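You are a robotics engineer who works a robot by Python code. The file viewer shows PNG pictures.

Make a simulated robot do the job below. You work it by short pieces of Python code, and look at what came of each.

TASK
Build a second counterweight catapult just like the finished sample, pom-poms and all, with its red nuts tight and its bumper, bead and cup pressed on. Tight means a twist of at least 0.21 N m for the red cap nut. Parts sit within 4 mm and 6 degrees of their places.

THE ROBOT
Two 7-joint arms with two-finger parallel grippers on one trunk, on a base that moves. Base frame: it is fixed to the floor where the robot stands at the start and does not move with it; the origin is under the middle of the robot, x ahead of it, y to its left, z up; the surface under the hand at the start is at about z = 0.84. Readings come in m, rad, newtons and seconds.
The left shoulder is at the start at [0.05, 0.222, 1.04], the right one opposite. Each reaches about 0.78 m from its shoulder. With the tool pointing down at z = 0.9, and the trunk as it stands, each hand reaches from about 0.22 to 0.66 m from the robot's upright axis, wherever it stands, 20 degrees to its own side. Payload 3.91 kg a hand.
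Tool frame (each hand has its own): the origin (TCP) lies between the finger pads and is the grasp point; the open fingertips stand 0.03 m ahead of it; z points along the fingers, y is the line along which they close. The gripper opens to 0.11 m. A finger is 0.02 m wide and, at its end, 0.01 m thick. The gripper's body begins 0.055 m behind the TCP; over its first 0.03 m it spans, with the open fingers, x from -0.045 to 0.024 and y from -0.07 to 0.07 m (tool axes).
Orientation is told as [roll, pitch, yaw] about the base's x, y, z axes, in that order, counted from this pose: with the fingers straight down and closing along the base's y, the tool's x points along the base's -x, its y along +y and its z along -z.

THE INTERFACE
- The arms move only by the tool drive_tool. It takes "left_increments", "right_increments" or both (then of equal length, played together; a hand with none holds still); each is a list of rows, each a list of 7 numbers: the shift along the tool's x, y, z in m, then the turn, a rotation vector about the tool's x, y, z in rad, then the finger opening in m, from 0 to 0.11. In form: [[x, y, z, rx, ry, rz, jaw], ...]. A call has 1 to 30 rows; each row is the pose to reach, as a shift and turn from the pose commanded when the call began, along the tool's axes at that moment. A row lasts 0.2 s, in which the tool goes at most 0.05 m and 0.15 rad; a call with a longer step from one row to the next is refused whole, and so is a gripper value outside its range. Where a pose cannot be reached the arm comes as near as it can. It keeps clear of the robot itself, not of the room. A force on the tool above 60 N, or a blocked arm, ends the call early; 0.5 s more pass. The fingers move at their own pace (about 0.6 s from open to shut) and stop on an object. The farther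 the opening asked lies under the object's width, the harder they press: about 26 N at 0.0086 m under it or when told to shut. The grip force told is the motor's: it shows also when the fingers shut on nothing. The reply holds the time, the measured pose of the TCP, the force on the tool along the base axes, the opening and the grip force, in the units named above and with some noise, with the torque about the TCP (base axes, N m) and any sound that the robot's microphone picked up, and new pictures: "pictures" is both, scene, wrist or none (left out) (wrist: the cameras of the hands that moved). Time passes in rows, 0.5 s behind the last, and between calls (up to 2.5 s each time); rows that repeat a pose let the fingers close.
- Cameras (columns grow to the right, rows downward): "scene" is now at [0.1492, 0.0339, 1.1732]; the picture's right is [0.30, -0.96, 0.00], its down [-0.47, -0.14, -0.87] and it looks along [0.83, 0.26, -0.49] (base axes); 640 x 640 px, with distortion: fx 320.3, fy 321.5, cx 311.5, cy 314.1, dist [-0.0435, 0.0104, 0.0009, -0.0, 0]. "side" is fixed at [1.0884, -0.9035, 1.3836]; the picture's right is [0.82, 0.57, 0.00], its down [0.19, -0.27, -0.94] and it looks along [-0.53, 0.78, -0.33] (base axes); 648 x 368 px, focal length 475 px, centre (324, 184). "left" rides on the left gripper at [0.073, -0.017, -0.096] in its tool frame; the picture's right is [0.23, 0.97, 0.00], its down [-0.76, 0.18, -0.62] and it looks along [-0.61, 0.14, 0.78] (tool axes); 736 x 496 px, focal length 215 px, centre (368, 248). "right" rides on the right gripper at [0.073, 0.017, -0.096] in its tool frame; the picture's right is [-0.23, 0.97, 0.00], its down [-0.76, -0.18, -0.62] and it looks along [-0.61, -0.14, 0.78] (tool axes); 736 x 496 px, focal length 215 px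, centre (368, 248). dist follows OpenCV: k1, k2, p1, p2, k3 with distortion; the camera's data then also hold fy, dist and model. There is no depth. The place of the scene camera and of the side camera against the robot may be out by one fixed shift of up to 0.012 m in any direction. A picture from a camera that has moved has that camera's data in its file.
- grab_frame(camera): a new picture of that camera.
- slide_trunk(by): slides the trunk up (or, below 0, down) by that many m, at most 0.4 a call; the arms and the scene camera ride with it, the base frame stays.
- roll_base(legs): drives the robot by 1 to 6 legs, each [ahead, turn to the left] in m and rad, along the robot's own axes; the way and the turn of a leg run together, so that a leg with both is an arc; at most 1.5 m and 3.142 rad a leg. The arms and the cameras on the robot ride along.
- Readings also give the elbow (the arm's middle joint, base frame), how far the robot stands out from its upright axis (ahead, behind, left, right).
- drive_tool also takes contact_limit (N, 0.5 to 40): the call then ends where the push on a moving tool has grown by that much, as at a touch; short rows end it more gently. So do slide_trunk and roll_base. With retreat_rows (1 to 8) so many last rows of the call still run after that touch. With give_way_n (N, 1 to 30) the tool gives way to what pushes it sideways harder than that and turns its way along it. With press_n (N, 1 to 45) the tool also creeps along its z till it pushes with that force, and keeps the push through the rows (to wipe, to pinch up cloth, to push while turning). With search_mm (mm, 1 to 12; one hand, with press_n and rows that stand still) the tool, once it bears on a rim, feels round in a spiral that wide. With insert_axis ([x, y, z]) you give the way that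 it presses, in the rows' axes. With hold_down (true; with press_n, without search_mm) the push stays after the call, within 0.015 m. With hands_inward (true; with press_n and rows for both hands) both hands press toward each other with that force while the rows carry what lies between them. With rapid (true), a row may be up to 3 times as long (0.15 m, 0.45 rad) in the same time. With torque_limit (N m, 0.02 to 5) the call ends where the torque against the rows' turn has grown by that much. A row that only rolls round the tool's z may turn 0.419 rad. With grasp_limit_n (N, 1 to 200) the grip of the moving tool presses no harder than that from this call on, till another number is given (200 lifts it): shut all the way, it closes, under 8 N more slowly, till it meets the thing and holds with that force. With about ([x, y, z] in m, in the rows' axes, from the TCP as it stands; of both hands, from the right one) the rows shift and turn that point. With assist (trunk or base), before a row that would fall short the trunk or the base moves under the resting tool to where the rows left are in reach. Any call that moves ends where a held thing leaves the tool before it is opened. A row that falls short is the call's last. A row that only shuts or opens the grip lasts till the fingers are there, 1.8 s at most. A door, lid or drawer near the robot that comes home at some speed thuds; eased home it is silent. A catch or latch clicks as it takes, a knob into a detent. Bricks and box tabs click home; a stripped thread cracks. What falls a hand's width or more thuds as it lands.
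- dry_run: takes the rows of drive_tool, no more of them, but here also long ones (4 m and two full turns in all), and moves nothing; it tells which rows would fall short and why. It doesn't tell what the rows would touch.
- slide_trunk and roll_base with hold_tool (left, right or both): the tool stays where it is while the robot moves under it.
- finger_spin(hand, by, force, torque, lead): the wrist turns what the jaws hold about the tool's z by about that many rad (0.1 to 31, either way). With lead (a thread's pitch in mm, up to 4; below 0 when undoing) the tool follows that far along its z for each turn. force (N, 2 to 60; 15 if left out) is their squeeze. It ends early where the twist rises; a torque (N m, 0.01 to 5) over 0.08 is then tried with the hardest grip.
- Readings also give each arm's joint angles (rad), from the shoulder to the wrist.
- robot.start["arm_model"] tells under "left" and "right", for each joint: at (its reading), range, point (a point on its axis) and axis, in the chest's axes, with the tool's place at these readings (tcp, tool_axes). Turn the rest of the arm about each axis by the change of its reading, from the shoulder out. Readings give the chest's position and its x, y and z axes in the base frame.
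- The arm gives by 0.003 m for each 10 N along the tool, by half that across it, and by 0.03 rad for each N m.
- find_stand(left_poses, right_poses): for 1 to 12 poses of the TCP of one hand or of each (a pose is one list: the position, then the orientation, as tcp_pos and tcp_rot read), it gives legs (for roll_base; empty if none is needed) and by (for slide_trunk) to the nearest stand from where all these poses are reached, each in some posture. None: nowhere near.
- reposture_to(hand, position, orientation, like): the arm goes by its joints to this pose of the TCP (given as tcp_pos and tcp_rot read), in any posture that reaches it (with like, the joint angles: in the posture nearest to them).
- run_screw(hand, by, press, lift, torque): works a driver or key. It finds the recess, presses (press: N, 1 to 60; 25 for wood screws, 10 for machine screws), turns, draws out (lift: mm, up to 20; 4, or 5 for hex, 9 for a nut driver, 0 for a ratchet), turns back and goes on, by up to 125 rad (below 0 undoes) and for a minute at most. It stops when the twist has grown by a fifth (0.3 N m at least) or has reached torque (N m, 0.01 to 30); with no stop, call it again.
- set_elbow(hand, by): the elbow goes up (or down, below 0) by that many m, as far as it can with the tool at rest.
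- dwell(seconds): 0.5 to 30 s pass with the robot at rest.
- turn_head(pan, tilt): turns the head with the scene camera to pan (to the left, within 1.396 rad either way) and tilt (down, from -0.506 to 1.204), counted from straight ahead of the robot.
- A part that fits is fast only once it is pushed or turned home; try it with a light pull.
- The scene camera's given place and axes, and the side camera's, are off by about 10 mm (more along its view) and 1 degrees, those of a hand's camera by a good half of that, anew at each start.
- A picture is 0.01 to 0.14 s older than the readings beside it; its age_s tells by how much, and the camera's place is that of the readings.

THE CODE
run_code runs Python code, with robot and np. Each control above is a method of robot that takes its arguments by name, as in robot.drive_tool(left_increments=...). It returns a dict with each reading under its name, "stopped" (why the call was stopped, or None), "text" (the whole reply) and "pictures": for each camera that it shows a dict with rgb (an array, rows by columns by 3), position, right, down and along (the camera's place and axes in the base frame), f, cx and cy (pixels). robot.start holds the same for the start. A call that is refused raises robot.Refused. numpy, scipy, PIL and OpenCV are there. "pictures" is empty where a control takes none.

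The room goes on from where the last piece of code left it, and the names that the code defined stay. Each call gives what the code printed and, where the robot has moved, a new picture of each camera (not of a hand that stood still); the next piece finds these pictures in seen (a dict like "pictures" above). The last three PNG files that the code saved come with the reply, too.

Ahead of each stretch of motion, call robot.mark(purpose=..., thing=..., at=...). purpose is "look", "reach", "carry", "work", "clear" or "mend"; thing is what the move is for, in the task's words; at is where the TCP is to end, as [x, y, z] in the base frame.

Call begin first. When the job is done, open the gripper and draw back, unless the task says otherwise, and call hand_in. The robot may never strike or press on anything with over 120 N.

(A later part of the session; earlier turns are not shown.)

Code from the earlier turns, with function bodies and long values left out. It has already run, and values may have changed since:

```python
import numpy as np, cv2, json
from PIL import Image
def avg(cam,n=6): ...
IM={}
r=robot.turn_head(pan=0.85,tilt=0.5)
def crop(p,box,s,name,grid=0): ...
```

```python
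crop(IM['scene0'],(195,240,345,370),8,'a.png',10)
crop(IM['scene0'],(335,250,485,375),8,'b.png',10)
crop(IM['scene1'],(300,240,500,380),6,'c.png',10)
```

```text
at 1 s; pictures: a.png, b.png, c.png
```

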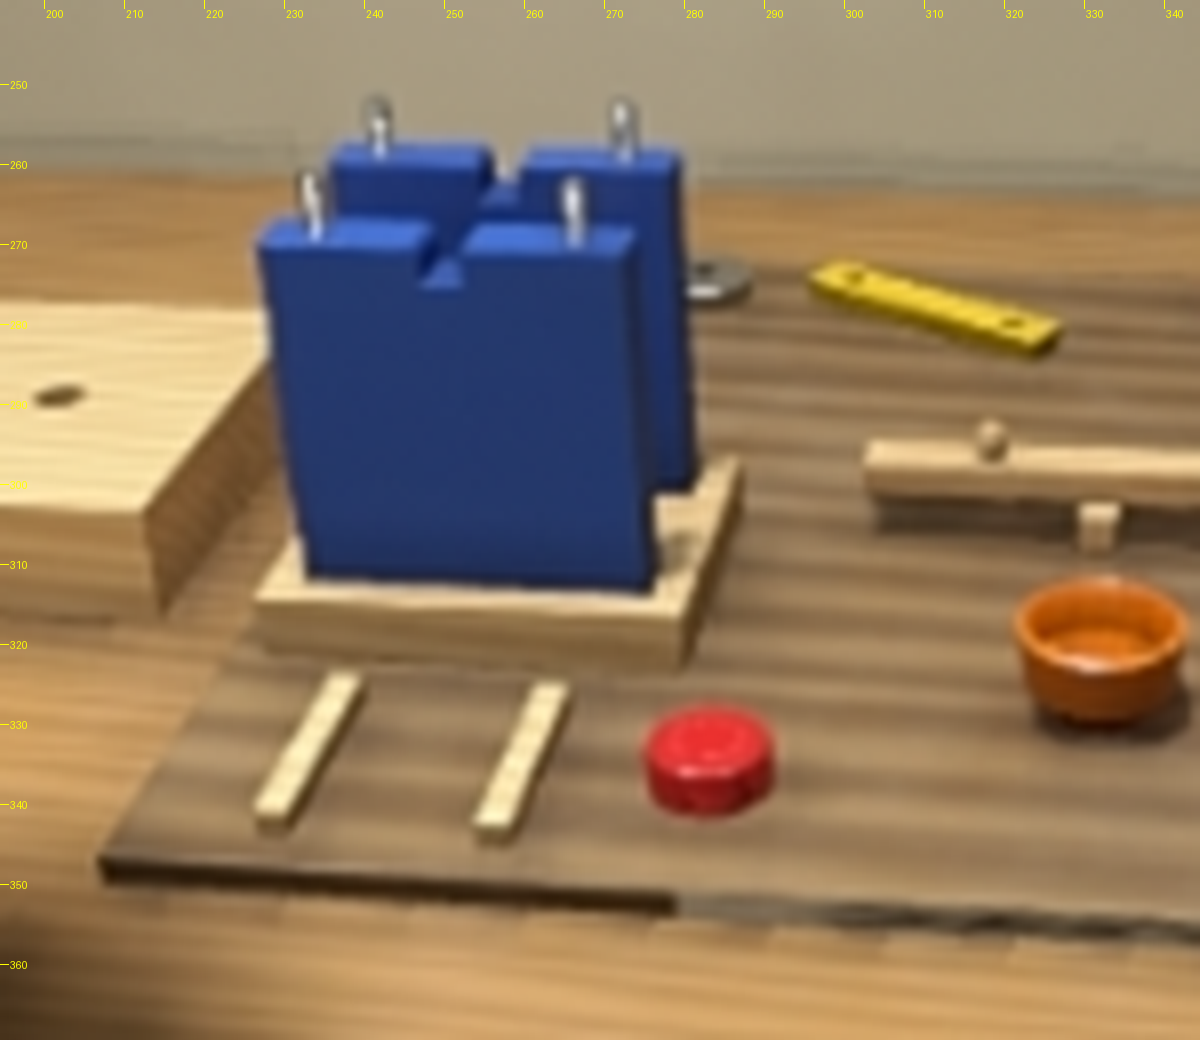

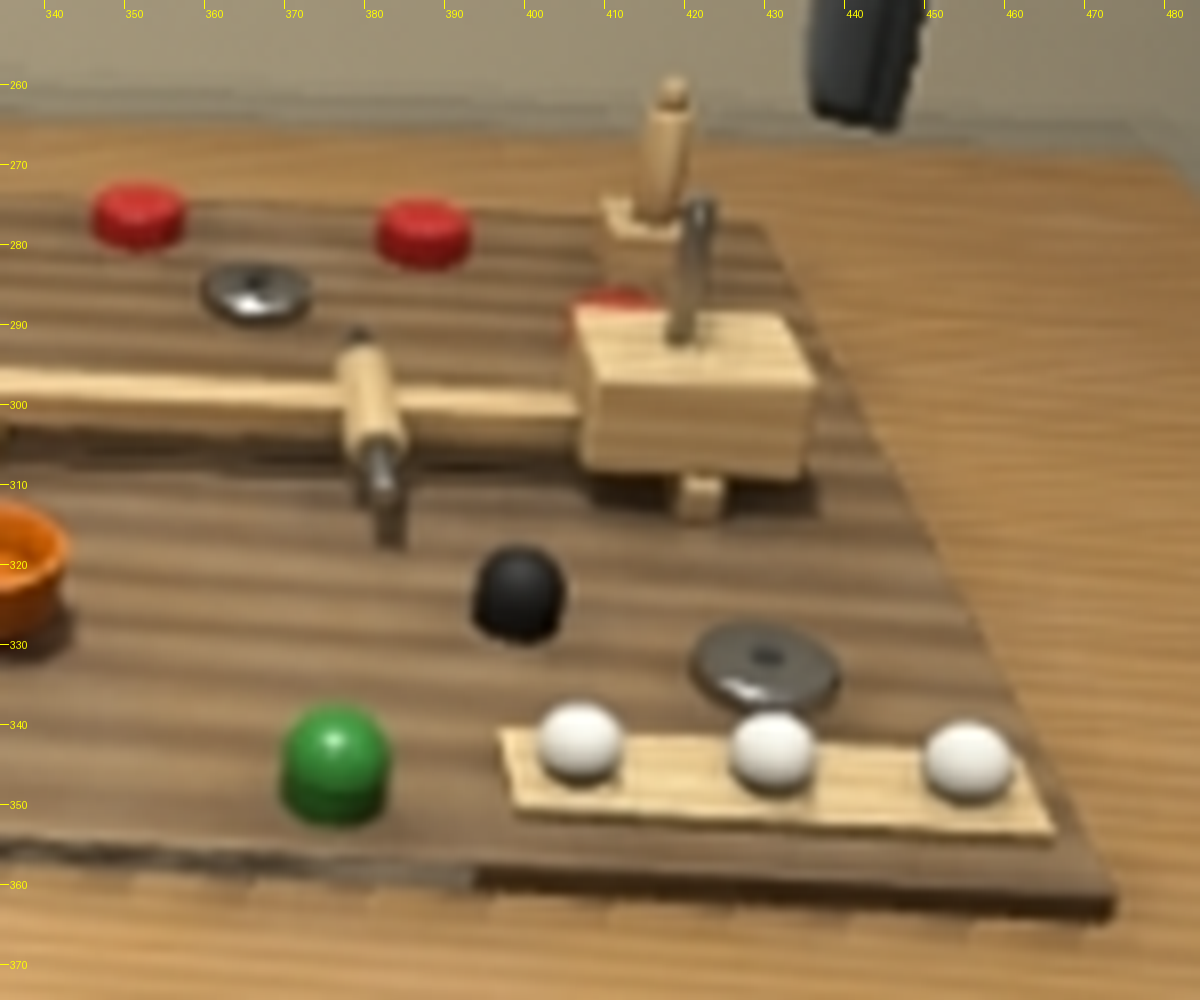

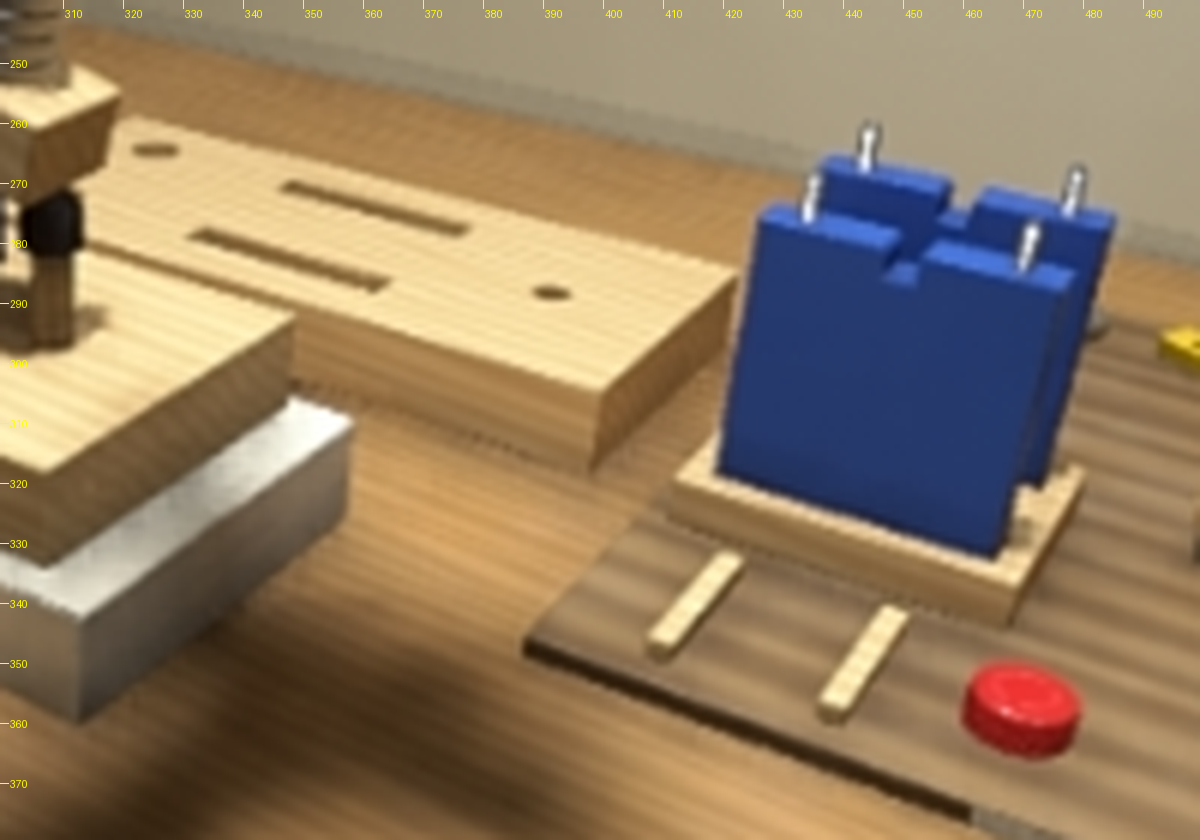

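```python
from scipy.spatial.transform import Rotation as Rot
from scipy.optimize import least_squares
CAMS=['left','right','scene','side']
CAL={c:np.zeros(6) for c in CAMS}
def camof(k):
    for c in CAMS:
        if k.startswith(c): return c
def campose(k,cal=None):
    p=IM[k]; e=(cal or CAL)[camof(k)]
    R=np.array([p['right'],p['down'],p['along']],float).T
    U,_,Vt=np.linalg.svd(R); R=U@Vt
    return np.array(p['position'])+R@e[:3], R@Rot.from_rotvec(e[3:6]).as_matrix()
def proj(k,X,cal=None):
    p=IM[k]; C,R=campose(k,cal)
    X=np.asarray(X,float); q=(X-C)@R
    x=q[...,0]/q[...,2]; y=q[...,1]/q[...,2]
    if 'dist' in p:
        k1,k2,p1,p2,k3=p['dist']; r2=x*x+y*y; g=1+k1*r2+k2*r2*r2+k3*r2**3
        x,y=x*g+2*p1*x*y+p2*(r2+2*x*x), y*g+p1*(r2+2*y*y)+2*p2*x*y
    return np.stack([p['f']*x+p['cx'],p.get('fy',p['f'])*y+p['cy']],-1)
def ray(k,uv,cal=None):
    p=IM[k]; C,R=campose(k,cal)
    x=(uv[0]-p['cx'])/p['f']; y=(uv[1]-p['cy'])/p.get('fy',p['f'])
    if 'dist' in p:
        x,y=cv2.undistortPoints(np.array([[[x,y]]]),np.eye(3),np.array(p['dist'],float))[0,0]
    d=R@np.array([x,y,1.]); return C,d/np.linalg.norm(d)
def onz(k,uv,z):
    C,d=ray(k,uv); return C+d*(z-C[2])/d[2]
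def tri(obs):
    A=np.zeros((3,3)); b=np.zeros(3)
    for k,uv in obs:
        C,d=ray(k,uv); M=np.eye(3)-np.outer(d,d); A+=M; b+=M@C
    return np.linalg.solve(A,b)
OBS={}
def add(k,x0,y0,s,**pts):
    for n,(X,Y) in pts.items():
        OBS.setdefault(n,{})[k]=np.array([X/s+x0-.5,Y/s+y0-.5])
add('scene0',195,240,8,u1fl=(257,247),u1fr=(622,257),tNL=(100,858),nut1=(709,740),hole=(60,396),bNR=(145,512),sAl=(853,276),sAr=(1012,323),w3=(706,271),cpeg=(991,428))
add('scene0',335,250,8,p1=(581,742),p2=(773,750),p3=(968,760),w1=(767,657),tNR=(1113,897),tFR=(762,225),w2=(256,283),kNR=(815,380),kFR=(778,315),pin=(700,203),post=(674,83),nut2=(138,202),nut3=(423,218))
add('side0',350,165,6,tNR=(62,696),tFR=(1113,920),tFL=(1127,370),p1=(221,547),p2=(190,595),p3=(156,645),w1=(298,637),w2=(886,607),w3=(1053,409),w4=(770,362),sAl=(1045,453),sAr=(958,494),nut1=(381,343),nut2=(1035,585),nut4=(799,722),pin=(585,498),post=(996,655),hole=(750,204),bNR=(606,220),bFR=(880,258),bFL=(925,78),bNL=(690,53),dN=(735,74),dF=(863,89),kNR=(503,634),kFR=(627,653))
add('left0',120,150,5,tNR=(52,85),tNL=(1198,123),tFL=(1195,692),p3=(130,168),p2=(233,171),p1=(336,175),w1=(277,262),w2=(664,594),w3=(1062,668),nut1=(884,217),sAr=(872,626),sAl=(976,665),u1fl=(1143,469),u1fr=(910,463),bNR=(1258,393),bFR=(1246,596),cpeg=(811,484))
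add('left0',430,130,6,dN=(303,678),bNL=(418,622),sn1=(617,293),sn2=(918,307),sn3=(468,566),sn4=(728,575))
add('right0',350,110,3.5,tNR=(64,449),tNL=(1073,76),p3=(124,485),p2=(192,461),p1=(264,436),w1=(202,516),nut1=(722,293),u1fl=(1221,409),u1fr=(941,489),hole=(1205,374),bNR=(1130,302))
add('scene1',300,240,6,hole=(551,293),bNR=(600,391),bFR=(739,273),bFL=(130,116),dF=(155,150),tNL=(524,640),nut1=(1022,694),u1fl=(758,217),u1fr=(1058,290))
add('scene1',130,180,4,sn1=(549,238),sn2=(455,217),sn4=(556,188))
add('scene0',0,220,9,sn1=(222,415),sn4=(252,272),dN=(973,651),dF=(1140,543))
add('side0',380,105,11,sn3=(547,342),sn4=(591,298))
PT={}
SIG={'left':(.004,.008),'right':(.004,.008),'scene':(.008,.015),'side':(.008,.015)}
EXTRA=[]
def BA(verbose=True):
    names=[n for n in OBS if len({tuple(np.round(IM[k]['position'],3)) for k in OBS[n]})>=2]
    x0=np.concatenate([CAL[c] for c in CAMS]+[tri(list(OBS[n].items())) for n in names])
    byk={}
    for i,n in enumerate(names):
        for k,uv in OBS[n].items(): byk.setdefault(k,[]).append((i,uv))
    def res(x):
        cal={c:x[6*i:6*i+6] for i,c in enumerate(CAMS)}; X=x[24:].reshape(-1,3)
        r=[]
        for k,l in byk.items():
            r.append(((proj(k,X[[i for i,_ in l]],cal)-np.array([u for _,u in l]))/.5).ravel())
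        for c in CAMS: r.append(cal[c][:3]/SIG[c][0]); r.append(cal[c][3:]/SIG[c][1])
        pts=dict(zip(names,X))
        for f in EXTRA: r.append(np.atleast_1d(f(pts,cal)))
        return np.concatenate(r)
    s=least_squares(res,x0,loss='soft_l1',f_scale=2,x_scale=.01)
    for i,c in enumerate(CAMS): CAL[c]=s.x[6*i:6*i+6].copy()
    for i,n in enumerate(names): PT[n]=s.x[24+3*i:27+3*i].copy()
    for c in CAMS: print(c,np.round(CAL[c][:3]*1e3,1),np.round(np.degrees(CAL[c][3:]),2))
    if verbose:
      for n in names:
        print(n,np.round(PT[n],4),{k:round(float(np.linalg.norm(proj(k,PT[n])-uv)),1) for k,uv in OBS[n].items()})
np.set_printoptions(suppress=True,precision=4,linewidth=160)
BA()
```

```text
left [ 3.4 -2.1 -3.2] [ 0.07 -0.03 -0.26]
right [ -2.9 -10.1  -0.4] [ 0.02 -0.11  0.07]
scene [  4.7  -3.  -12.1] [-0.64 -0.46  0.27]
side [ -3.3  -0.2 -10.2] [ 0.18 -0.    0.03]
u1fl [0.6417 0.3589 0.9489] {'scene0': 0.4, 'left0': 0.5, 'right0': 0.2, 'scene1': 0.6}
u1fr [0.6602 0.27   0.9494] {'scene0': 0.4, 'left0': 0.5, 'right0': 0.6, 'scene1': 0.4}
tNL [0.5405 0.3574 0.8384] {'scene0': 0.1, 'left0': 0.2, 'right0': 0.8, 'scene1': 0.7}
nut1 [0.6072 0.2324 0.8517] {'scene0': 0.3, 'side0': 0.2, 'left0': 0.2, 'right0': 0.4, 'scene1': 0.2}
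hole [0.7018 0.4714 0.8658] {'scene0': 0.2, 'side0': 0.2, 'right0': 0.4, 'scene1': 0.3}
bNR [0.6477 0.4097 0.8658] {'scene0': 0.5, 'side0': 0.4, 'left0': 0.3, 'right0': 0.5, 'scene1': 0.2}
sAl [0.8884 0.2938 0.8484] {'scene0': 0.1, 'side0': 0.1, 'left0': 0.0}
sAr [0.8678 0.2324 0.8485] {'scene0': 0.2, 'side0': 0.1, 'left0': 0.3}
w3 [0.8805 0.344  0.8475] {'scene0': 0.2, 'side0': 0.0, 'left0': 0.2}
cpeg [0.7499 0.2054 0.87  ] {'scene0': 0.1, 'left0': 0.1}
p1 [0.6403 0.0075 0.853 ] {'scene0': 0.3, 'side0': 0.3, 'left0': 0.1, 'right0': 0.1}
p2 [ 0.6483 -0.0339  0.8533] {'scene0': 0.1, 'side0': 0.1, 'left0': 0.1, 'right0': 0.0}
p3 [ 0.6564 -0.0752  0.8536] {'scene0': 0.2, 'side0': 0.1, 'left0': 0.2, 'right0': 0.1}
w1 [ 0.694  -0.0332  0.8492] {'scene0': 0.2, 'side0': 0.1, 'left0': 0.3, 'right0': 0.3}
tNR [ 0.6335 -0.1059  0.8394] {'scene0': 0.1, 'side0': 0.3, 'left0': 0.2, 'right0': 0.2}
tFR [ 0.9847 -0.0355  0.8399] {'scene0': 0.2, 'side0': 0.1}
w2 [0.87   0.1165 0.8486] {'scene0': 0.0, 'side0': 0.1, 'left0': 0.0}
kNR [ 0.777  -0.0409  0.8819] {'scene0': 0.6, 'side0': 0.6}
kFR [ 0.818  -0.0317  0.8819] {'scene0': 0.1, 'side0': 0.1}
pin [ 0.7893 -0.0053  0.923 ] {'scene0': 0.0, 'side0': 0.0}
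post [0.932  0.0008 0.9032] {'scene0': 0.3, 'side0': 0.3}
nut2 [0.9141 0.1623 0.8516] {'scene0': 0.2, 'side0': 0.1}
tFL [0.8949 0.4295 0.8377] {'side0': 0.3, 'left0': 0.3}
bFR [0.7775 0.4347 0.8656] {'side0': 0.2, 'left0': 0.2, 'scene1': 0.3}
bFL [0.7197 0.7354 0.8651] {'side0': 0.0, 'scene1': 0.0}
bNL [0.5912 0.7094 0.865 ] {'side0': 0.4, 'left0': 0.3}
dN [0.6273 0.6794 0.8658] {'side0': 0.2, 'left0': 0.4, 'scene0': 0.4}
dF [0.6964 0.692  0.8653] {'side0': 0.2, 'scene1': 0.2, 'scene0': 0.2}
sn1 [0.4302 0.5683 1.0166] {'left0': 0.4, 'scene1': 0.3, 'scene0': 0.3}
sn2 [0.4183 0.6343 1.0153] {'left0': 0.1, 'scene1': 0.2}
sn3 [0.4986 0.5806 1.0155] {'left0': 0.1, 'side0': 0.2}
sn4 [0.4858 0.6448 1.016 ] {'left0': 0.1, 'scene1': 0.2, 'scene0': 0.3, 'side0': 0.3}
at 1 s; pictures: none, as the robot has not moved
```

```python
ang=np.arctan2(*( (PT['tFR']-PT['tNR'])[[1,0]])); print(np.degrees(ang))
for a,b in [('tNR','tNL'),('tFR','tFL'),('bNR','bNL'),('bFR','bFL'),('u1fr','u1fl'),('p3','p1')]:
    d=PT[b]-PT[a]; print(a,b,np.degrees(np.arctan2(-d[0],d[1])),np.linalg.norm(d))
TH=np.radians(11.1)
def uv_(X,th=None):
    th=TH if th is None else th
    X=np.asarray(X); return np.array([X[0]*np.cos(th)+X[1]*np.sin(th),-X[0]*np.sin(th)+X[1]*np.cos(th),X[2]])
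for n in PT: print(n,uv_(PT[n]))
for k,uv in [('scene0',(0,406)),('scene0',(320,432)),('scene0',(639,457)),('side0',(258,307)),('left0',(0,57)),('left0',(735,86)),('right0',(250,199))]:
    print(k,uv_(onz(k,uv,0.832)))
robot.mark(purpose='look',thing='room for the base before the table',at=[0.455,0.354,1.194])
r=robot.turn_head(pan=0.0,tilt=1.2)
IM['scene2']=avg('scene',4)
crop(IM['scene2'],(0,0,640,640),1.5,'a.png',40)
```

```text
11.330303597602438
tNR tNL 11.35625041964977 0.4725345766332831
tFR tFL 10.931693929933376 0.47365133856761227
bNR bNL 10.671276320402244 0.30501581251944604
bFR bFL 10.870303975932474 0.30618198811178843
u1fr u1fl 11.73033570782292 0.09082522229406564
p3 p1 11.038117195602107 0.08425205620400139
u1fl [0.6988 0.2287 0.9489]
u1fr [0.6998 0.1379 0.9494]
tNL [0.5992 0.2466 0.8384]
nut1 [0.6406 0.1111 0.8517]
hole [0.7794 0.3274 0.8658]
bNR [0.7144 0.2774 0.8658]
sAl [0.9283 0.1172 0.8484]
sAr [0.8963 0.061  0.8485]
w3 [0.9302 0.168  0.8475]
cpeg [0.7755 0.0572 0.87  ]
p1 [ 0.6297 -0.1159  0.853 ]
p2 [ 0.6297 -0.158   0.8533]
p3 [ 0.6296 -0.2001  0.8536]
w1 [ 0.6746 -0.1662  0.8492]
tNR [ 0.6013 -0.2259  0.8394]
tFR [ 0.9595 -0.2244  0.8399]
w2 [ 0.8761 -0.0532  0.8486]
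kNR [ 0.7546 -0.1898  0.8819]
kFR [ 0.7966 -0.1886  0.8819]
pin [ 0.7735 -0.1571  0.923 ]
post [ 0.9148 -0.1786  0.9032]
nut2 [ 0.9282 -0.0168  0.8516]
tFL [0.9608 0.2492 0.8377]
bFR [0.8466 0.2769 0.8656]
bFL [0.8478 0.5831 0.8651]
bNL [0.7167 0.5824 0.865 ]
dN [0.7464 0.546  0.8658]
dF [0.8166 0.545  0.8653]
sn1 [0.5315 0.4748 1.0166]
sn2 [0.5326 0.5419 1.0153]
sn3 [0.601  0.4738 1.0155]
sn4 [0.6009 0.5392 1.016 ]
scene0 [0.4264 0.5084 0.832 ]
scene0 [0.4353 0.0229 0.832 ]
scene0 [ 0.4337 -0.3786  0.832 ]
side0 [ 0.4413 -0.394   0.832 ]
left0 [ 0.4358 -0.3302  0.832 ]
left0 [0.4263 0.8795 0.832 ]
right0 [ 0.4358 -0.3895  0.832 ]
at 3 s; pictures: scene, side, a.png
```

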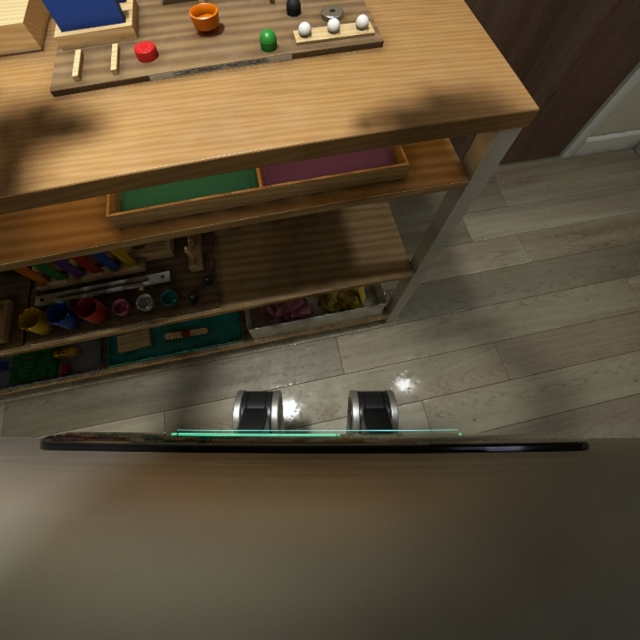

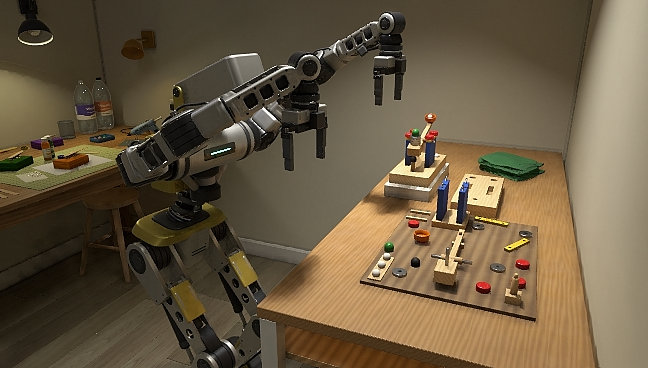

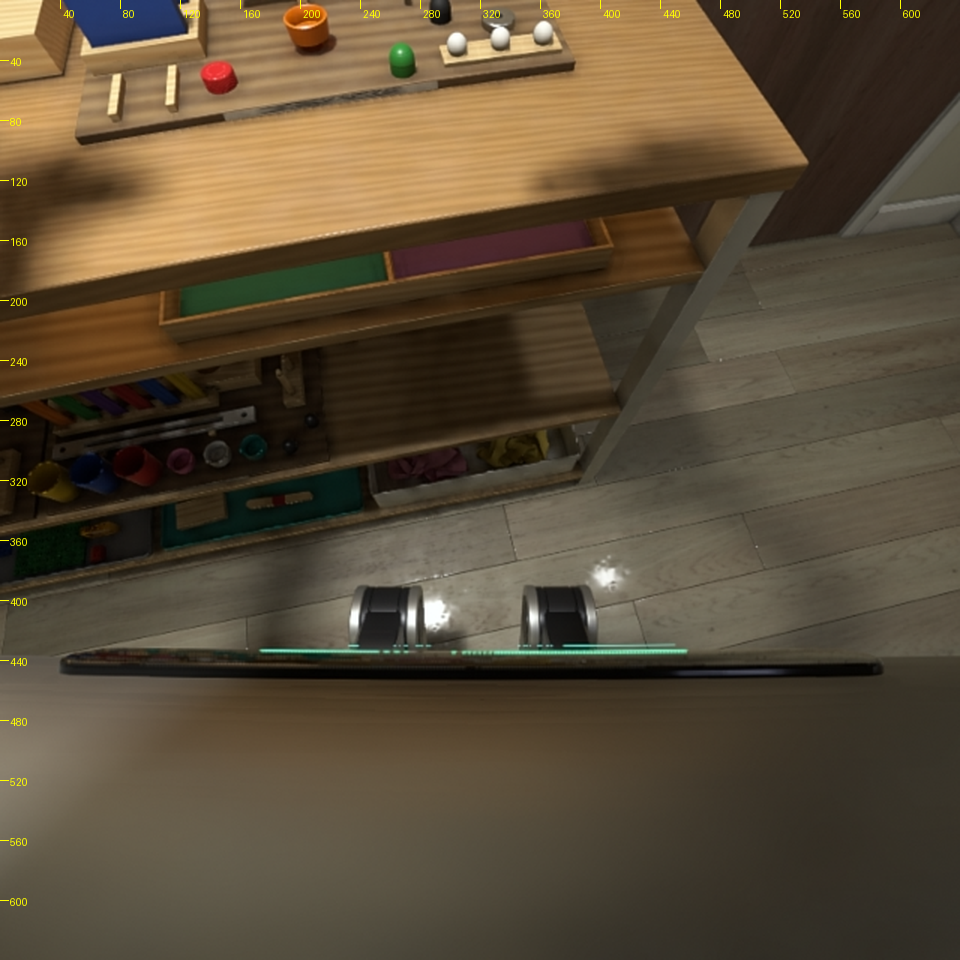

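```python
def xy_(U,th=None):
    th=TH if th is None else th
    U=np.asarray(U,float); return np.array([U[0]*np.cos(th)-U[1]*np.sin(th),U[0]*np.sin(th)+U[1]*np.cos(th),U[2]])
crop(IM['side0'],(100,100,330,368),4.5,'a.png',10)
for nm,U in [('farstud',(0.816,0.475,1.0)),('post',(0.915,-0.18,0.92)),('w3',(0.93,0.168,0.872)),('u1',(0.705,0.18,0.96))]:
    p=list(xy_(U))+[0,0,TH]
    for h in ['left','right']:
        try:
            r=robot.find_stand(**{h+'_poses':[p]}); print(nm,h,r['text'])
        except Exception as e: print(nm,h,e)
print(IM['scene2']['position'],IM['scene2']['along'])
for uv in [(390,322),(412,274),(468,181),(250,345),(0,398)]:
    print(uv,[uv_(onz('scene2',uv,z)) for z in (0,0.1,0.35,0.65)])
```

```text
farstud left legs: [[0.0, 1.25], [0.2372, 0.0], [0.0, -1.773]]
by: 0.1
farstud right legs: [[0.0, -1.571], [-0.6, 0.0], [0.0, 2.618]]
by: 0.1
post left legs: [[0.0, -0.726], [0.9031, 0.0], [0.0, 0.726]]
by: 0.0
post right legs: [[0.0, -0.567], [0.9779, 0.0], [0.0, 2.138]]
by: 0.0
w3 left legs: None
by: None
w3 right legs: None
by: None
u1 left legs: [[0.075, 0.0], [0.0, -0.524]]
by: 0.0
u1 right legs: [[0.0, 1.107], [0.1677, 0.0], [0.0, -0.059]]
by: 0.0
[0.1059 0.0001 1.1088] [ 0.3645  0.0005 -0.9312]
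(390, 322) [array([ 0.4322, -0.3759,  0.    ]), array([ 0.4027, -0.3445,  0.1   ]), array([ 0.329 , -0.2662,  0.35  ]), array([ 0.2405, -0.1722,  0.65  ])]
(412, 274) [array([ 0.6075, -0.5168,  0.    ]), array([ 0.5623, -0.4729,  0.1   ]), array([ 0.4495, -0.3631,  0.35  ]), array([ 0.3141, -0.2315,  0.65  ])]
(468, 181) [array([ 1.0092, -0.9112,  0.    ]), array([ 0.9282, -0.8321,  0.1   ]), array([ 0.7258, -0.6344,  0.35  ]), array([ 0.4829, -0.3972,  0.65  ])]
(250, 345) [array([0.4466, 0.1452, 0.    ]), array([0.4158, 0.1301, 0.1   ]), array([0.3389, 0.0922, 0.35  ]), array([0.2465, 0.0468, 0.65  ])]
(0, 398) [array([0.4266, 1.0489, 0.    ]), array([0.3976, 0.9532, 0.1   ]), array([0.3251, 0.7138, 0.35  ]), array([0.2381, 0.4265, 0.65  ])]
at 3 s; pictures: scene, side, a.png
```

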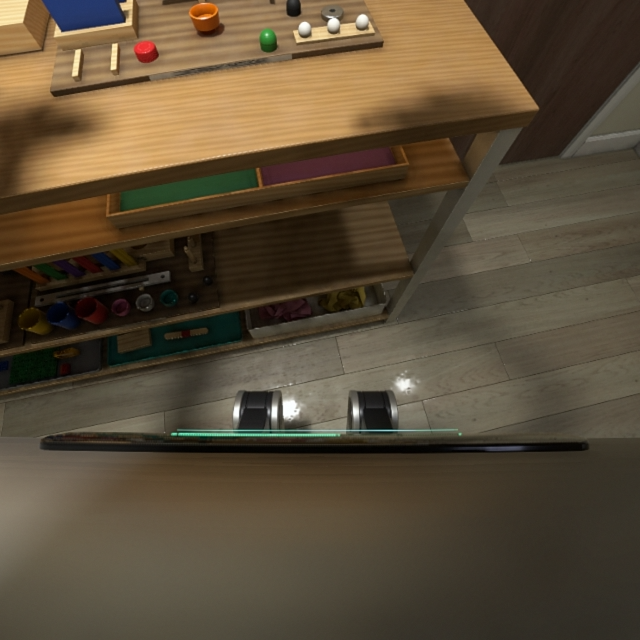

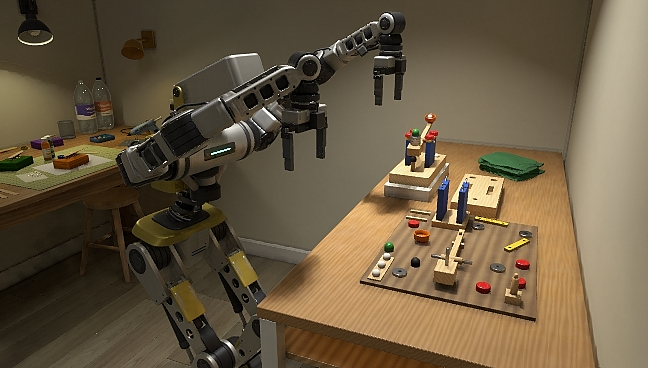

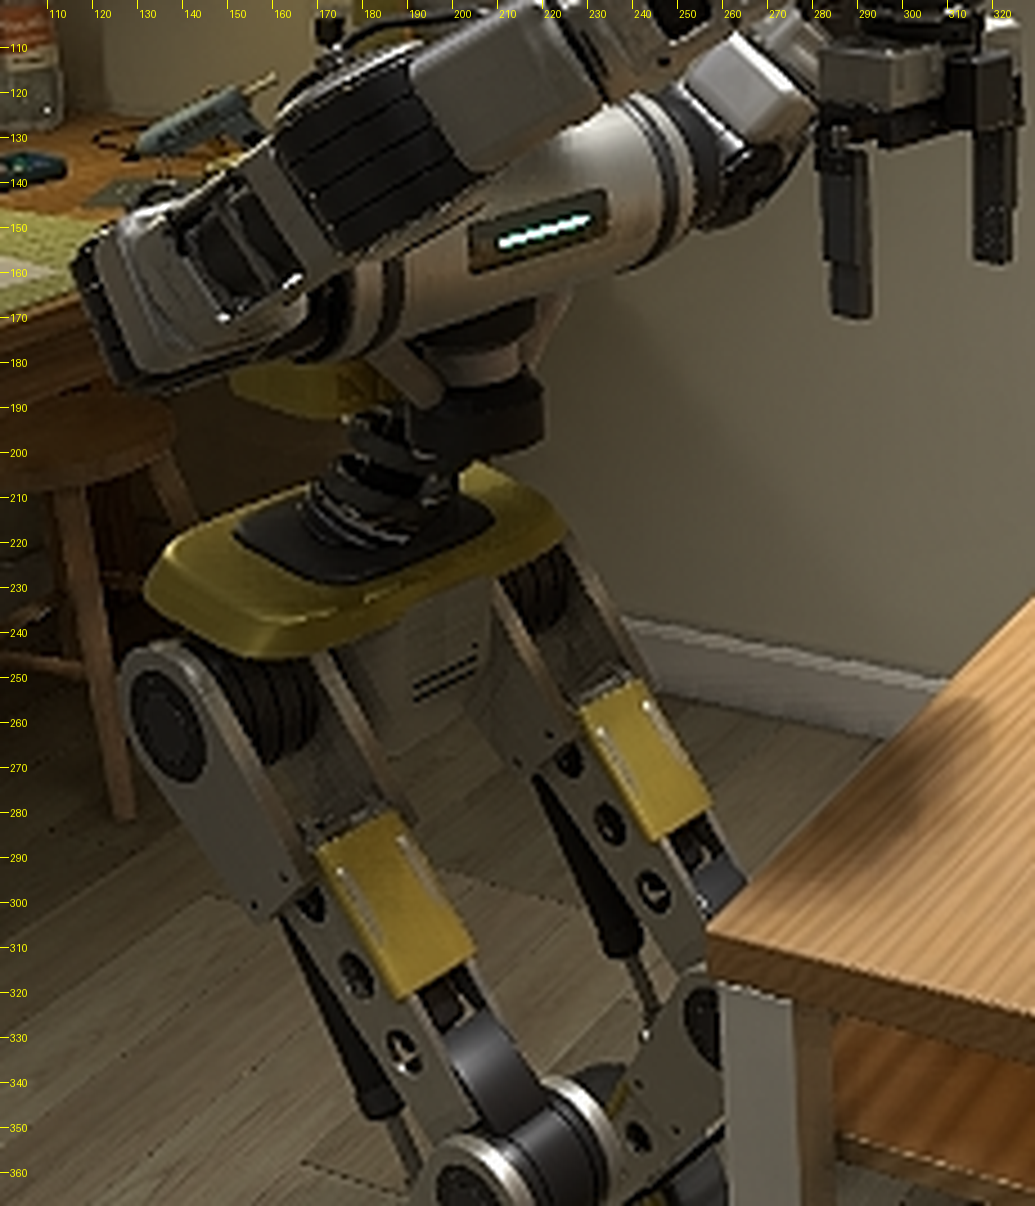

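```python
a=IM['side0']['rgb'].astype(float); a=(255*(a/255)**0.5).astype(np.uint8)
crop(a,(150,270,290,368),8,'a.png',10)
def onplane(k,uv,n,d):
    C,r=ray(k,uv); n=np.array(n,float); return C+r*(d-n@C)/(n@r)
for y in (-0.14,-0.16,-0.18,-0.2):
    print(y,'hip',onplane('side0',(137,261),(0,1,0),y),'knee',onplane('side0',(206,366),(0,1,0),y),'Lknee in',onplane('side0',(256,327),(0,1,0),-y-0.08))
for z in (0.35,0.4,0.45):
    print(z,[onz('scene2',uv,z) for uv in [(233,410),(283,410),(348,410),(398,410),(372,391)]])
```

```text
-0.14 hip [-0.157  -0.14    0.6625] knee [ 0.1265 -0.14    0.3909] Lknee in [0.1507 0.06   0.4213]
-0.16 hip [-0.1247 -0.16    0.6812] knee [ 0.1515 -0.16    0.4167] Lknee in [0.1314 0.08   0.4015]
-0.18 hip [-0.0924 -0.18    0.6999] knee [ 0.1764 -0.18    0.4425] Lknee in [0.112  0.1    0.3816]
-0.2 hip [-0.0602 -0.2     0.7187] knee [ 0.2014 -0.2     0.4682] Lknee in [0.0927 0.12   0.3618]
0.35 [array([0.1589, 0.1854, 0.35  ]), array([0.1593, 0.0686, 0.35  ]), array([ 0.1591, -0.0822,  0.35  ]), array([ 0.1585, -0.1984,  0.35  ]), array([ 0.2021, -0.1407,  0.35  ])]
0.4 [array([0.1554, 0.1731, 0.4   ]), array([0.1557, 0.0639, 0.4   ]), array([ 0.1555, -0.0772,  0.4   ]), array([ 0.155 , -0.1858,  0.4   ]), array([ 0.1957, -0.1318,  0.4   ])]
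0.45 [array([0.1518, 0.1607, 0.45  ]), array([0.1521, 0.0591, 0.45  ]), array([ 0.152 , -0.0722,  0.45  ]), array([ 0.1515, -0.1732,  0.45  ]), array([ 0.1894, -0.123 ,  0.45  ])]
at 3 s; pictures: a.png
```

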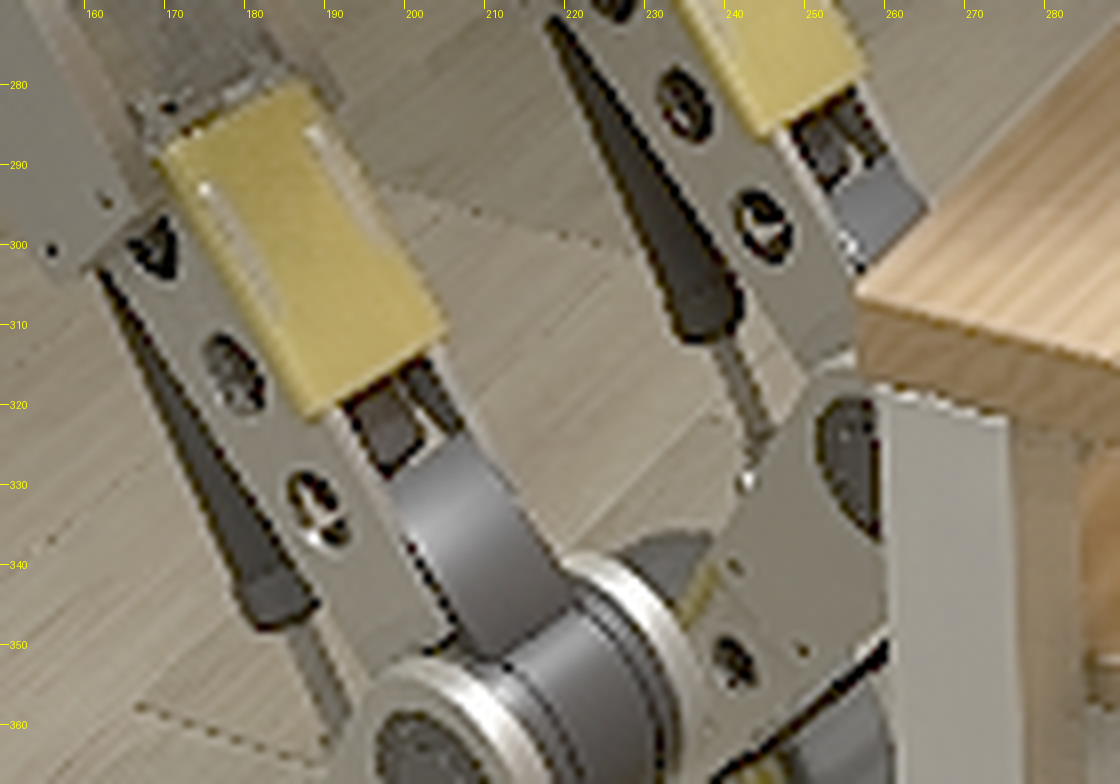

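```python
AM=robot.start['arm_model']
R0=np.diag([-1.,1,-1])
def rpy2R(r): return Rot.from_euler('xyz',r).as_matrix()@R0
def R2rpy(R): return Rot.from_matrix(R@R0.T).as_euler('xyz')
def fk(q,h='right'):
    m=AM[h]; R=np.eye(3); t=np.zeros(3); pts=[]; axs=[]
    for i in range(7):
        p=np.array(m['point'][i]); a=np.array(m['axis'][i]); a=a/np.linalg.norm(a)
        pts.append(R@p+t); axs.append(R@a)
        Ri=Rot.from_rotvec(a*(q[i]-m['at'][i])).as_matrix()
        t=t+R@(p-Ri@p); R=R@Ri
    return R@np.array(m['tcp'])+t, R@np.array(m['tool_axes']).T, np.array(pts), np.array(axs)
LO,HI=np.array(AM['right']['range']).T
def ik(p,R,q0,ez=None,w=0.02):
    def f(q):
        t,Rt,pts,_=fk(q)
        r=[(t-p),0.2*Rot.from_matrix(Rt@R.T).as_rotvec(),1e-3*w*(q-q0)]
        if ez is not None: r.append([w*(pts[3][2]-ez)])
        return np.concatenate(r)
    s=least_squares(f,np.clip(q0,LO+1e-3,HI-1e-3),bounds=(LO,HI))
    t,Rt,pts,_=fk(s.x); return s.x,np.linalg.norm(t-p),pts
def Rz(a): return Rot.from_rotvec([0,0,a]).as_matrix()
def onU(k,uv,z): return uv_(onz(k,uv,z))
print('nut3',onU('scene0',(387.4,276.8),.8516),'nut4',onU('side0',(482.7,284.8),.8516),'w4',onU('side0',(477.8,224.8),.8485),'sB',onU('side0',(474,217),.8485),onU('side0',(507,222.5),.8485))
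print('bead',onU('scene0',(376.5,344),.852),'bump',onU('scene0',(399,323),.85),'cup',onU('scene0',(332,316.5),.868))
print('rest',onU('scene0',(331.5,307),.84),'armend',onU('scene0',(302.5,296.5),.864),'axle',onU('scene0',(382,310),.862))
def test(ua,va,th,dz):
    q=np.array(AM['right']['at'])
    T=[('post',(0.915,-0.179,0.91),0),('hole',(0.78,0.327,0.96),0),('u1',(0.705,0.183,0.95),90),('slotF',(0.816,0.437,1.0),90),('w3',(0.93,0.168,0.871),0),('w1',(0.675,-0.166,0.871),0),('pin',(0.775,-0.157,0.96),0),('nut3',(0.925,-0.11,.871),0),('nut2',(0.928,-0.017,.871),0),('nut1',(0.64,0.11,.871),0),('stud',(0.816,0.47,1.03),0),('p3',(0.63,-0.2,.88),0),('dF',(0.817,0.545,.9),0),('cup',(0.78,0.61,1.07),0)]
    for n,U,yaw in T:
        p=Rz(-th)@(np.array(U)-[ua,va,1.039+dz]); R=Rz(np.radians(yaw)-th)@R0
        q,e,pts=ik(p,R,np.array([1.8,0.9,-1.3,.8,-1.2,1.5,-1.5]),ez=0.03)
        print(n,round(e*1e3,1),np.round(q,2),np.round(Rz(th)@pts[3]+[ua,va,1.039+dz],2),round(np.linalg.norm(pts[5]-pts[1]),3))
test(0.2,0.05,np.radians(88),0.11)
```

```text
nut3 [ 0.9247 -0.1084  0.8516] nut4 [ 0.8546 -0.1585  0.8516] w4 [0.8087 0.1692 0.8485] sB [0.7923 0.2219 0.8485] [0.8819 0.2178 0.8485]
bead [ 0.6193 -0.0612  0.852 ] bump [ 0.6988 -0.1104  0.85  ] cup [0.6804 0.0216 0.868 ]
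rest [0.7697 0.0271 0.84  ] armend [0.7675 0.0913 0.864 ] axle [ 0.7268 -0.0781  0.862 ]
post 16.6 [ 1.59  2.5  -1.75  1.01 -1.57  1.37 -3.  ] [ 0.61 -0.14  1.14] 0.532
hole 0.0 [ 1.04  1.79 -1.15  1.65 -1.47  1.46 -1.72] [0.72 0.05 1.18] 0.427
u1 16.2 [ 1.04  2.28 -1.39  2.31 -1.57  1.22 -3.  ] [ 0.66 -0.07  1.24] 0.272
slotF 30.1 [ 2.42  1.38 -2.47  1.41 -1.57  1.49 -3.  ] [0.72 0.14 1.19] 0.472
w3 0.0 [ 1.08  1.87 -1.7   1.11 -1.14  1.12 -2.48] [0.71 0.02 1.18] 0.519
w1 0.0 [-0.67  1.73 -2.06  1.91 -1.56 -1.15 -1.82] [0.72 0.09 1.18] 0.371
pin 26.8 [ 0.69  2.57 -2.11  1.64 -0.75  0.8  -3.  ] [ 0.59 -0.07  1.33] 0.428
nut3 4.4 [ 1.7   2.38 -1.84  0.95 -1.56  1.36 -3.  ] [ 0.64 -0.12  1.12] 0.539
nut2 0.0 [ 1.33  2.19 -1.99  1.08 -1.12  1.12 -2.86] [ 0.67 -0.07  1.18] 0.523
nut1 0.0 [ 1.41  2.55 -1.96  2.46 -1.87  1.17 -1.67] [ 0.6  -0.15  1.18] 0.234
stud 0.0 [ 1.82  1.18 -1.69  0.86 -1.57  1.71 -1.93] [0.7  0.21 1.18] 0.549
p3 34.4 [ 0.51  2.51 -2.57  2.04 -2.86 -0.28 -1.05] [ 0.6  -0.04  1.34] 0.34
dF 8.3 [ 1.44  0.74 -1.54  0.14 -1.53  1.43 -2.22] [0.62 0.32 1.12] 0.587
cup 27.0 [ 1.78  0.62 -1.6   0.14 -1.66  1.63 -2.1 ] [0.59 0.33 1.2 ] 0.587
at 3 s; pictures: none, as the robot has not moved
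```

```python
def fkf(q):
    m=AM['right']; R=np.eye(3); t=np.zeros(3); pts=np.zeros((7,3)); axs=np.zeros((7,3))
    for i in range(7):
        p=_P[i]; a=_A[i]; pts[i]=R@p+t; axs[i]=R@a
        d=q[i]-_Q[i]; Ri=np.eye(3)+np.sin(d)*_K[i]+(1-np.cos(d))*_K2[i]
        t=t+R@(p-Ri@p); R=R@Ri
    return R@_T+t,R@_R,pts,axs
_P=np.array(AM['right']['point']); _A=np.array(AM['right']['axis']); _A/=np.linalg.norm(_A,axis=1)[:,None]; _Q=np.array(AM['right']['at'])
_K=[np.array([[0,-a[2],a[1]],[a[2],0,-a[0]],[-a[1],a[0],0]]) for a in _A]; _K2=[k@k for k in _K]; _T=np.array(AM['right']['tcp']); _R=np.array(AM['right']['tool_axes']).T
def ikf(p,R,q0,ez,n=40):
    q=np.array(q0,float)
    for it in range(n):
        t,Rt,pts,ax=fkf(q)
        J=np.vstack([np.cross(ax,t-pts).T,.2*ax.T]); e=np.r_[p-t,.2*cv2.Rodrigues(R@Rt.T)[0].ravel()]
        je=np.r_[np.cross(ax[:3],pts[3]-pts[:3])[:,2],0,0,0,0]
        J=np.vstack([J,.05*je]); e7=np.r_[e,.05*(ez-pts[3][2])]
        dq=np.linalg.solve(J.T@J+1e-5*np.eye(7),J.T@e7); s=np.abs(dq).max()
        q+=dq*min(1,.3/s)
        q[3]=max(q[3],0.1)
        if s<1e-4: break
    return q,np.linalg.norm(e),pts
TT=[('post',(0.915,-0.179,0.91)),('hole',(0.78,0.327,0.94)),('bump',(0.699,-0.11,.871)),('u1',(0.705,0.183,0.95)),('u1up',(0.705,0.183,1.02)),('slotF',(0.816,0.437,1.0)),('w3',(0.93,0.168,0.871)),('w1',(0.675,-0.166,0.871)),('pin',(0.775,-0.157,0.96)),('bead',(0.619,-0.061,.871)),('cup0',(0.68,0.02,.88)),('nut3',(0.925,-0.11,.871)),('nut4',(0.855,-0.16,.871)),('nut2',(0.928,-0.017,.871)),('nut1',(0.64,0.11,.871)),('stud',(0.816,0.47,1.02)),('p1',(0.63,-0.116,.88)),('p3',(0.63,-0.2,.88)),('dF',(0.817,0.545,.89)),('cup',(0.78,0.58,1.04))]
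def test(ua,va,th,dz,yaw=-90,full=False):
    out=[]
    for n,U in TT:
        p=Rz(-th)@(np.array(U)-[ua,va,1.039+dz]); R=Rz(np.radians(yaw)-th)@R0
        best=None; q=np.array([1.6,1.6,-1.6,1.3,-1.5,1.4,-0.5])
        for ez in (-0.03,0.03,0.09,0.15):
            q,e,pts=ikf(p,R,q,ez)
            m=np.minimum(q-LO,HI-q)
            if e<2e-3 and (best is None or m.min()>best[0]): best=(m.min(),m.argmin()+1,q.copy(),Rz(th)@pts[3]+[ua,va,1.039+dz])
        out.append(f"{n}:{best[0]:.2f}/{best[1]}" if best else n+':X')
        if full and best: print(n,np.round(best[2],2),np.round(best[3],2))
    print(ua,va,round(np.degrees(th)),dz,' '.join(out))
for th,ua in ((90,0.2),(75,0.19),(60,0.18)):
    t=np.radians(th)
    for vs in (-0.1,0.0,0.1,0.2):
        test(ua,round(vs-(0.05*np.sin(t)-0.222*np.cos(t)),3),t,0.11)
```

```text
0.2 -0.15 90 0.11 post:0.47/2 hole:0.38/6 bump:0.12/2 u1:0.67/2 u1up:0.56/6 slotF:X w3:0.39/4 w1:-0.07/2 pin:-0.09/2 bead:-0.00/4 cup0:0.29/4 nut3:0.59/2 nut4:0.41/2 nut2:0.68/2 nut1:0.37/4 stud:X p1:-0.01/2 p3:-0.29/2 dF:X cup:X
0.2 -0.05 90 0.11 post:0.31/2 hole:0.39/6 bump:-0.11/2 u1:0.46/4 u1up:0.46/2 slotF:X w3:0.85/2 w1:-0.27/2 pin:-0.24/2 bead:-0.14/2 cup0:0.14/2 nut3:0.44/3 nut4:0.35/3 nut2:0.60/2 nut1:0.15/4 stud:X p1:-0.34/2 p3:-0.49/2 dF:X cup:X
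0.2 0.05 90 0.11 post:0.26/2 hole:0.62/2 bump:-0.23/2 u1:0.20/2 u1up:0.20/2 slotF:0.40/6 w3:0.65/2 w1:-0.31/2 pin:-0.27/2 bead:-0.42/2 cup0:-0.13/2 nut3:0.32/2 nut4:0.13/3 nut2:0.40/3 nut1:0.06/4 stud:0.33/6 p1:-0.50/2 p3:-0.49/2 dF:X cup:X
0.2 0.15 90 0.11 post:X hole:0.42/2 bump:-0.11/2 u1:-0.14/2 u1up:-0.12/2 slotF:0.63/6 w3:0.61/2 w1:-0.23/3 pin:-0.05/2 bead:-0.51/2 cup0:-0.31/2 nut3:X nut4:-0.00/2 nut2:0.24/3 nut1:-0.20/2 stud:0.56/6 p1:-0.47/2 p3:-0.30/3 dF:0.57/6 cup:0.26/6
0.19 -0.091 75 0.11 post:0.55/2 hole:0.41/3 bump:0.29/2 u1:0.36/6 u1up:0.34/6 slotF:X w3:0.26/4 w1:0.14/2 pin:0.15/2 bead:0.02/4 cup0:0.30/4 nut3:0.73/2 nut4:0.47/2 nut2:0.86/2 nut1:0.38/4 stud:X p1:0.03/4 p3:-0.07/2 dF:X cup:X
0.19 0.009 75 0.11 post:0.58/2 hole:0.48/3 bump:0.10/2 u1:0.47/4 u1up:0.50/4 slotF:X w3:0.64/6 w1:-0.05/2 pin:-0.01/2 bead:0.03/4 cup0:0.21/4 nut3:0.65/2 nut4:0.49/2 nut2:0.73/2 nut1:0.17/4 stud:X p1:-0.11/2 p3:-0.26/2 dF:X cup:X
0.19 0.109 75 0.11 post:0.45/2 hole:0.50/6 bump:-0.01/2 u1:0.31/4 u1up:0.33/4 slotF:0.40/6 w3:0.85/2 w1:-0.08/2 pin:-0.04/2 bead:-0.19/2 cup0:0.08/2 nut3:0.48/3 nut4:0.36/3 nut2:0.66/2 nut1:0.08/4 stud:0.33/6 p1:-0.27/2 p3:-0.26/2 dF:X cup:X
0.19 0.209 75 0.11 post:X hole:0.61/6 bump:0.11/2 u1:0.10/2 u1up:0.12/6 slotF:0.18/6 w3:0.72/2 w1:-0.02/3 pin:0.18/2 bead:-0.27/2 cup0:-0.09/2 nut3:X nut4:0.29/2 nut2:0.49/2 nut1:0.02/2 stud:0.33/6 p1:-0.24/2 p3:-0.12/3 dF:0.57/6 cup:0.26/3
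0.18 -0.032 60 0.11 post:0.74/6 hole:0.38/6 bump:0.37/4 u1:0.58/6 u1up:0.34/6 slotF:X w3:X w1:0.30/4 pin:0.45/2 bead:0.08/4 cup0:0.38/4 nut3:0.69/6 nut4:0.73/2 nut2:0.64/6 nut1:0.44/4 stud:X p1:0.10/4 p3:0.16/2 dF:X cup:X
0.18 0.068 60 0.11 post:0.75/6 hole:0.60/3 bump:0.30/2 u1:0.36/6 u1up:0.34/6 slotF:X w3:0.65/4 w1:0.19/2 pin:0.27/2 bead:0.10/4 cup0:0.28/4 nut3:0.85/2 nut4:0.61/2 nut2:0.69/6 nut1:0.23/4 stud:X p1:0.13/2 p3:0.01/2 dF:X cup:X
0.18 0.168 60 0.11 post:X hole:0.47/3 bump:0.23/2 u1:0.38/4 u1up:0.41/4 slotF:0.41/6 w3:0.64/6 w1:0.18/2 pin:0.21/2 bead:0.06/2 cup0:0.28/2 nut3:0.52/4 nut4:0.67/2 nut2:0.81/4 nut1:0.15/4 stud:0.33/6 p1:-0.00/2 p3:0.02/2 dF:X cup:X
0.18 0.268 60 0.11 post:X hole:0.66/2 bump:0.36/2 u1:0.34/4 u1up:0.34/6 slotF:0.40/6 w3:0.71/6 w1:0.29/3 pin:0.41/2 bead:-0.00/2 cup0:0.16/2 nut3:X nut4:-0.09/3 nut2:0.42/4 nut1:0.20/4 stud:0.33/6 p1:0.04/2 p3:0.15/3 dF:0.57/6 cup:0.37/3
at 3 s; pictures: none, as the robot has not moved
```

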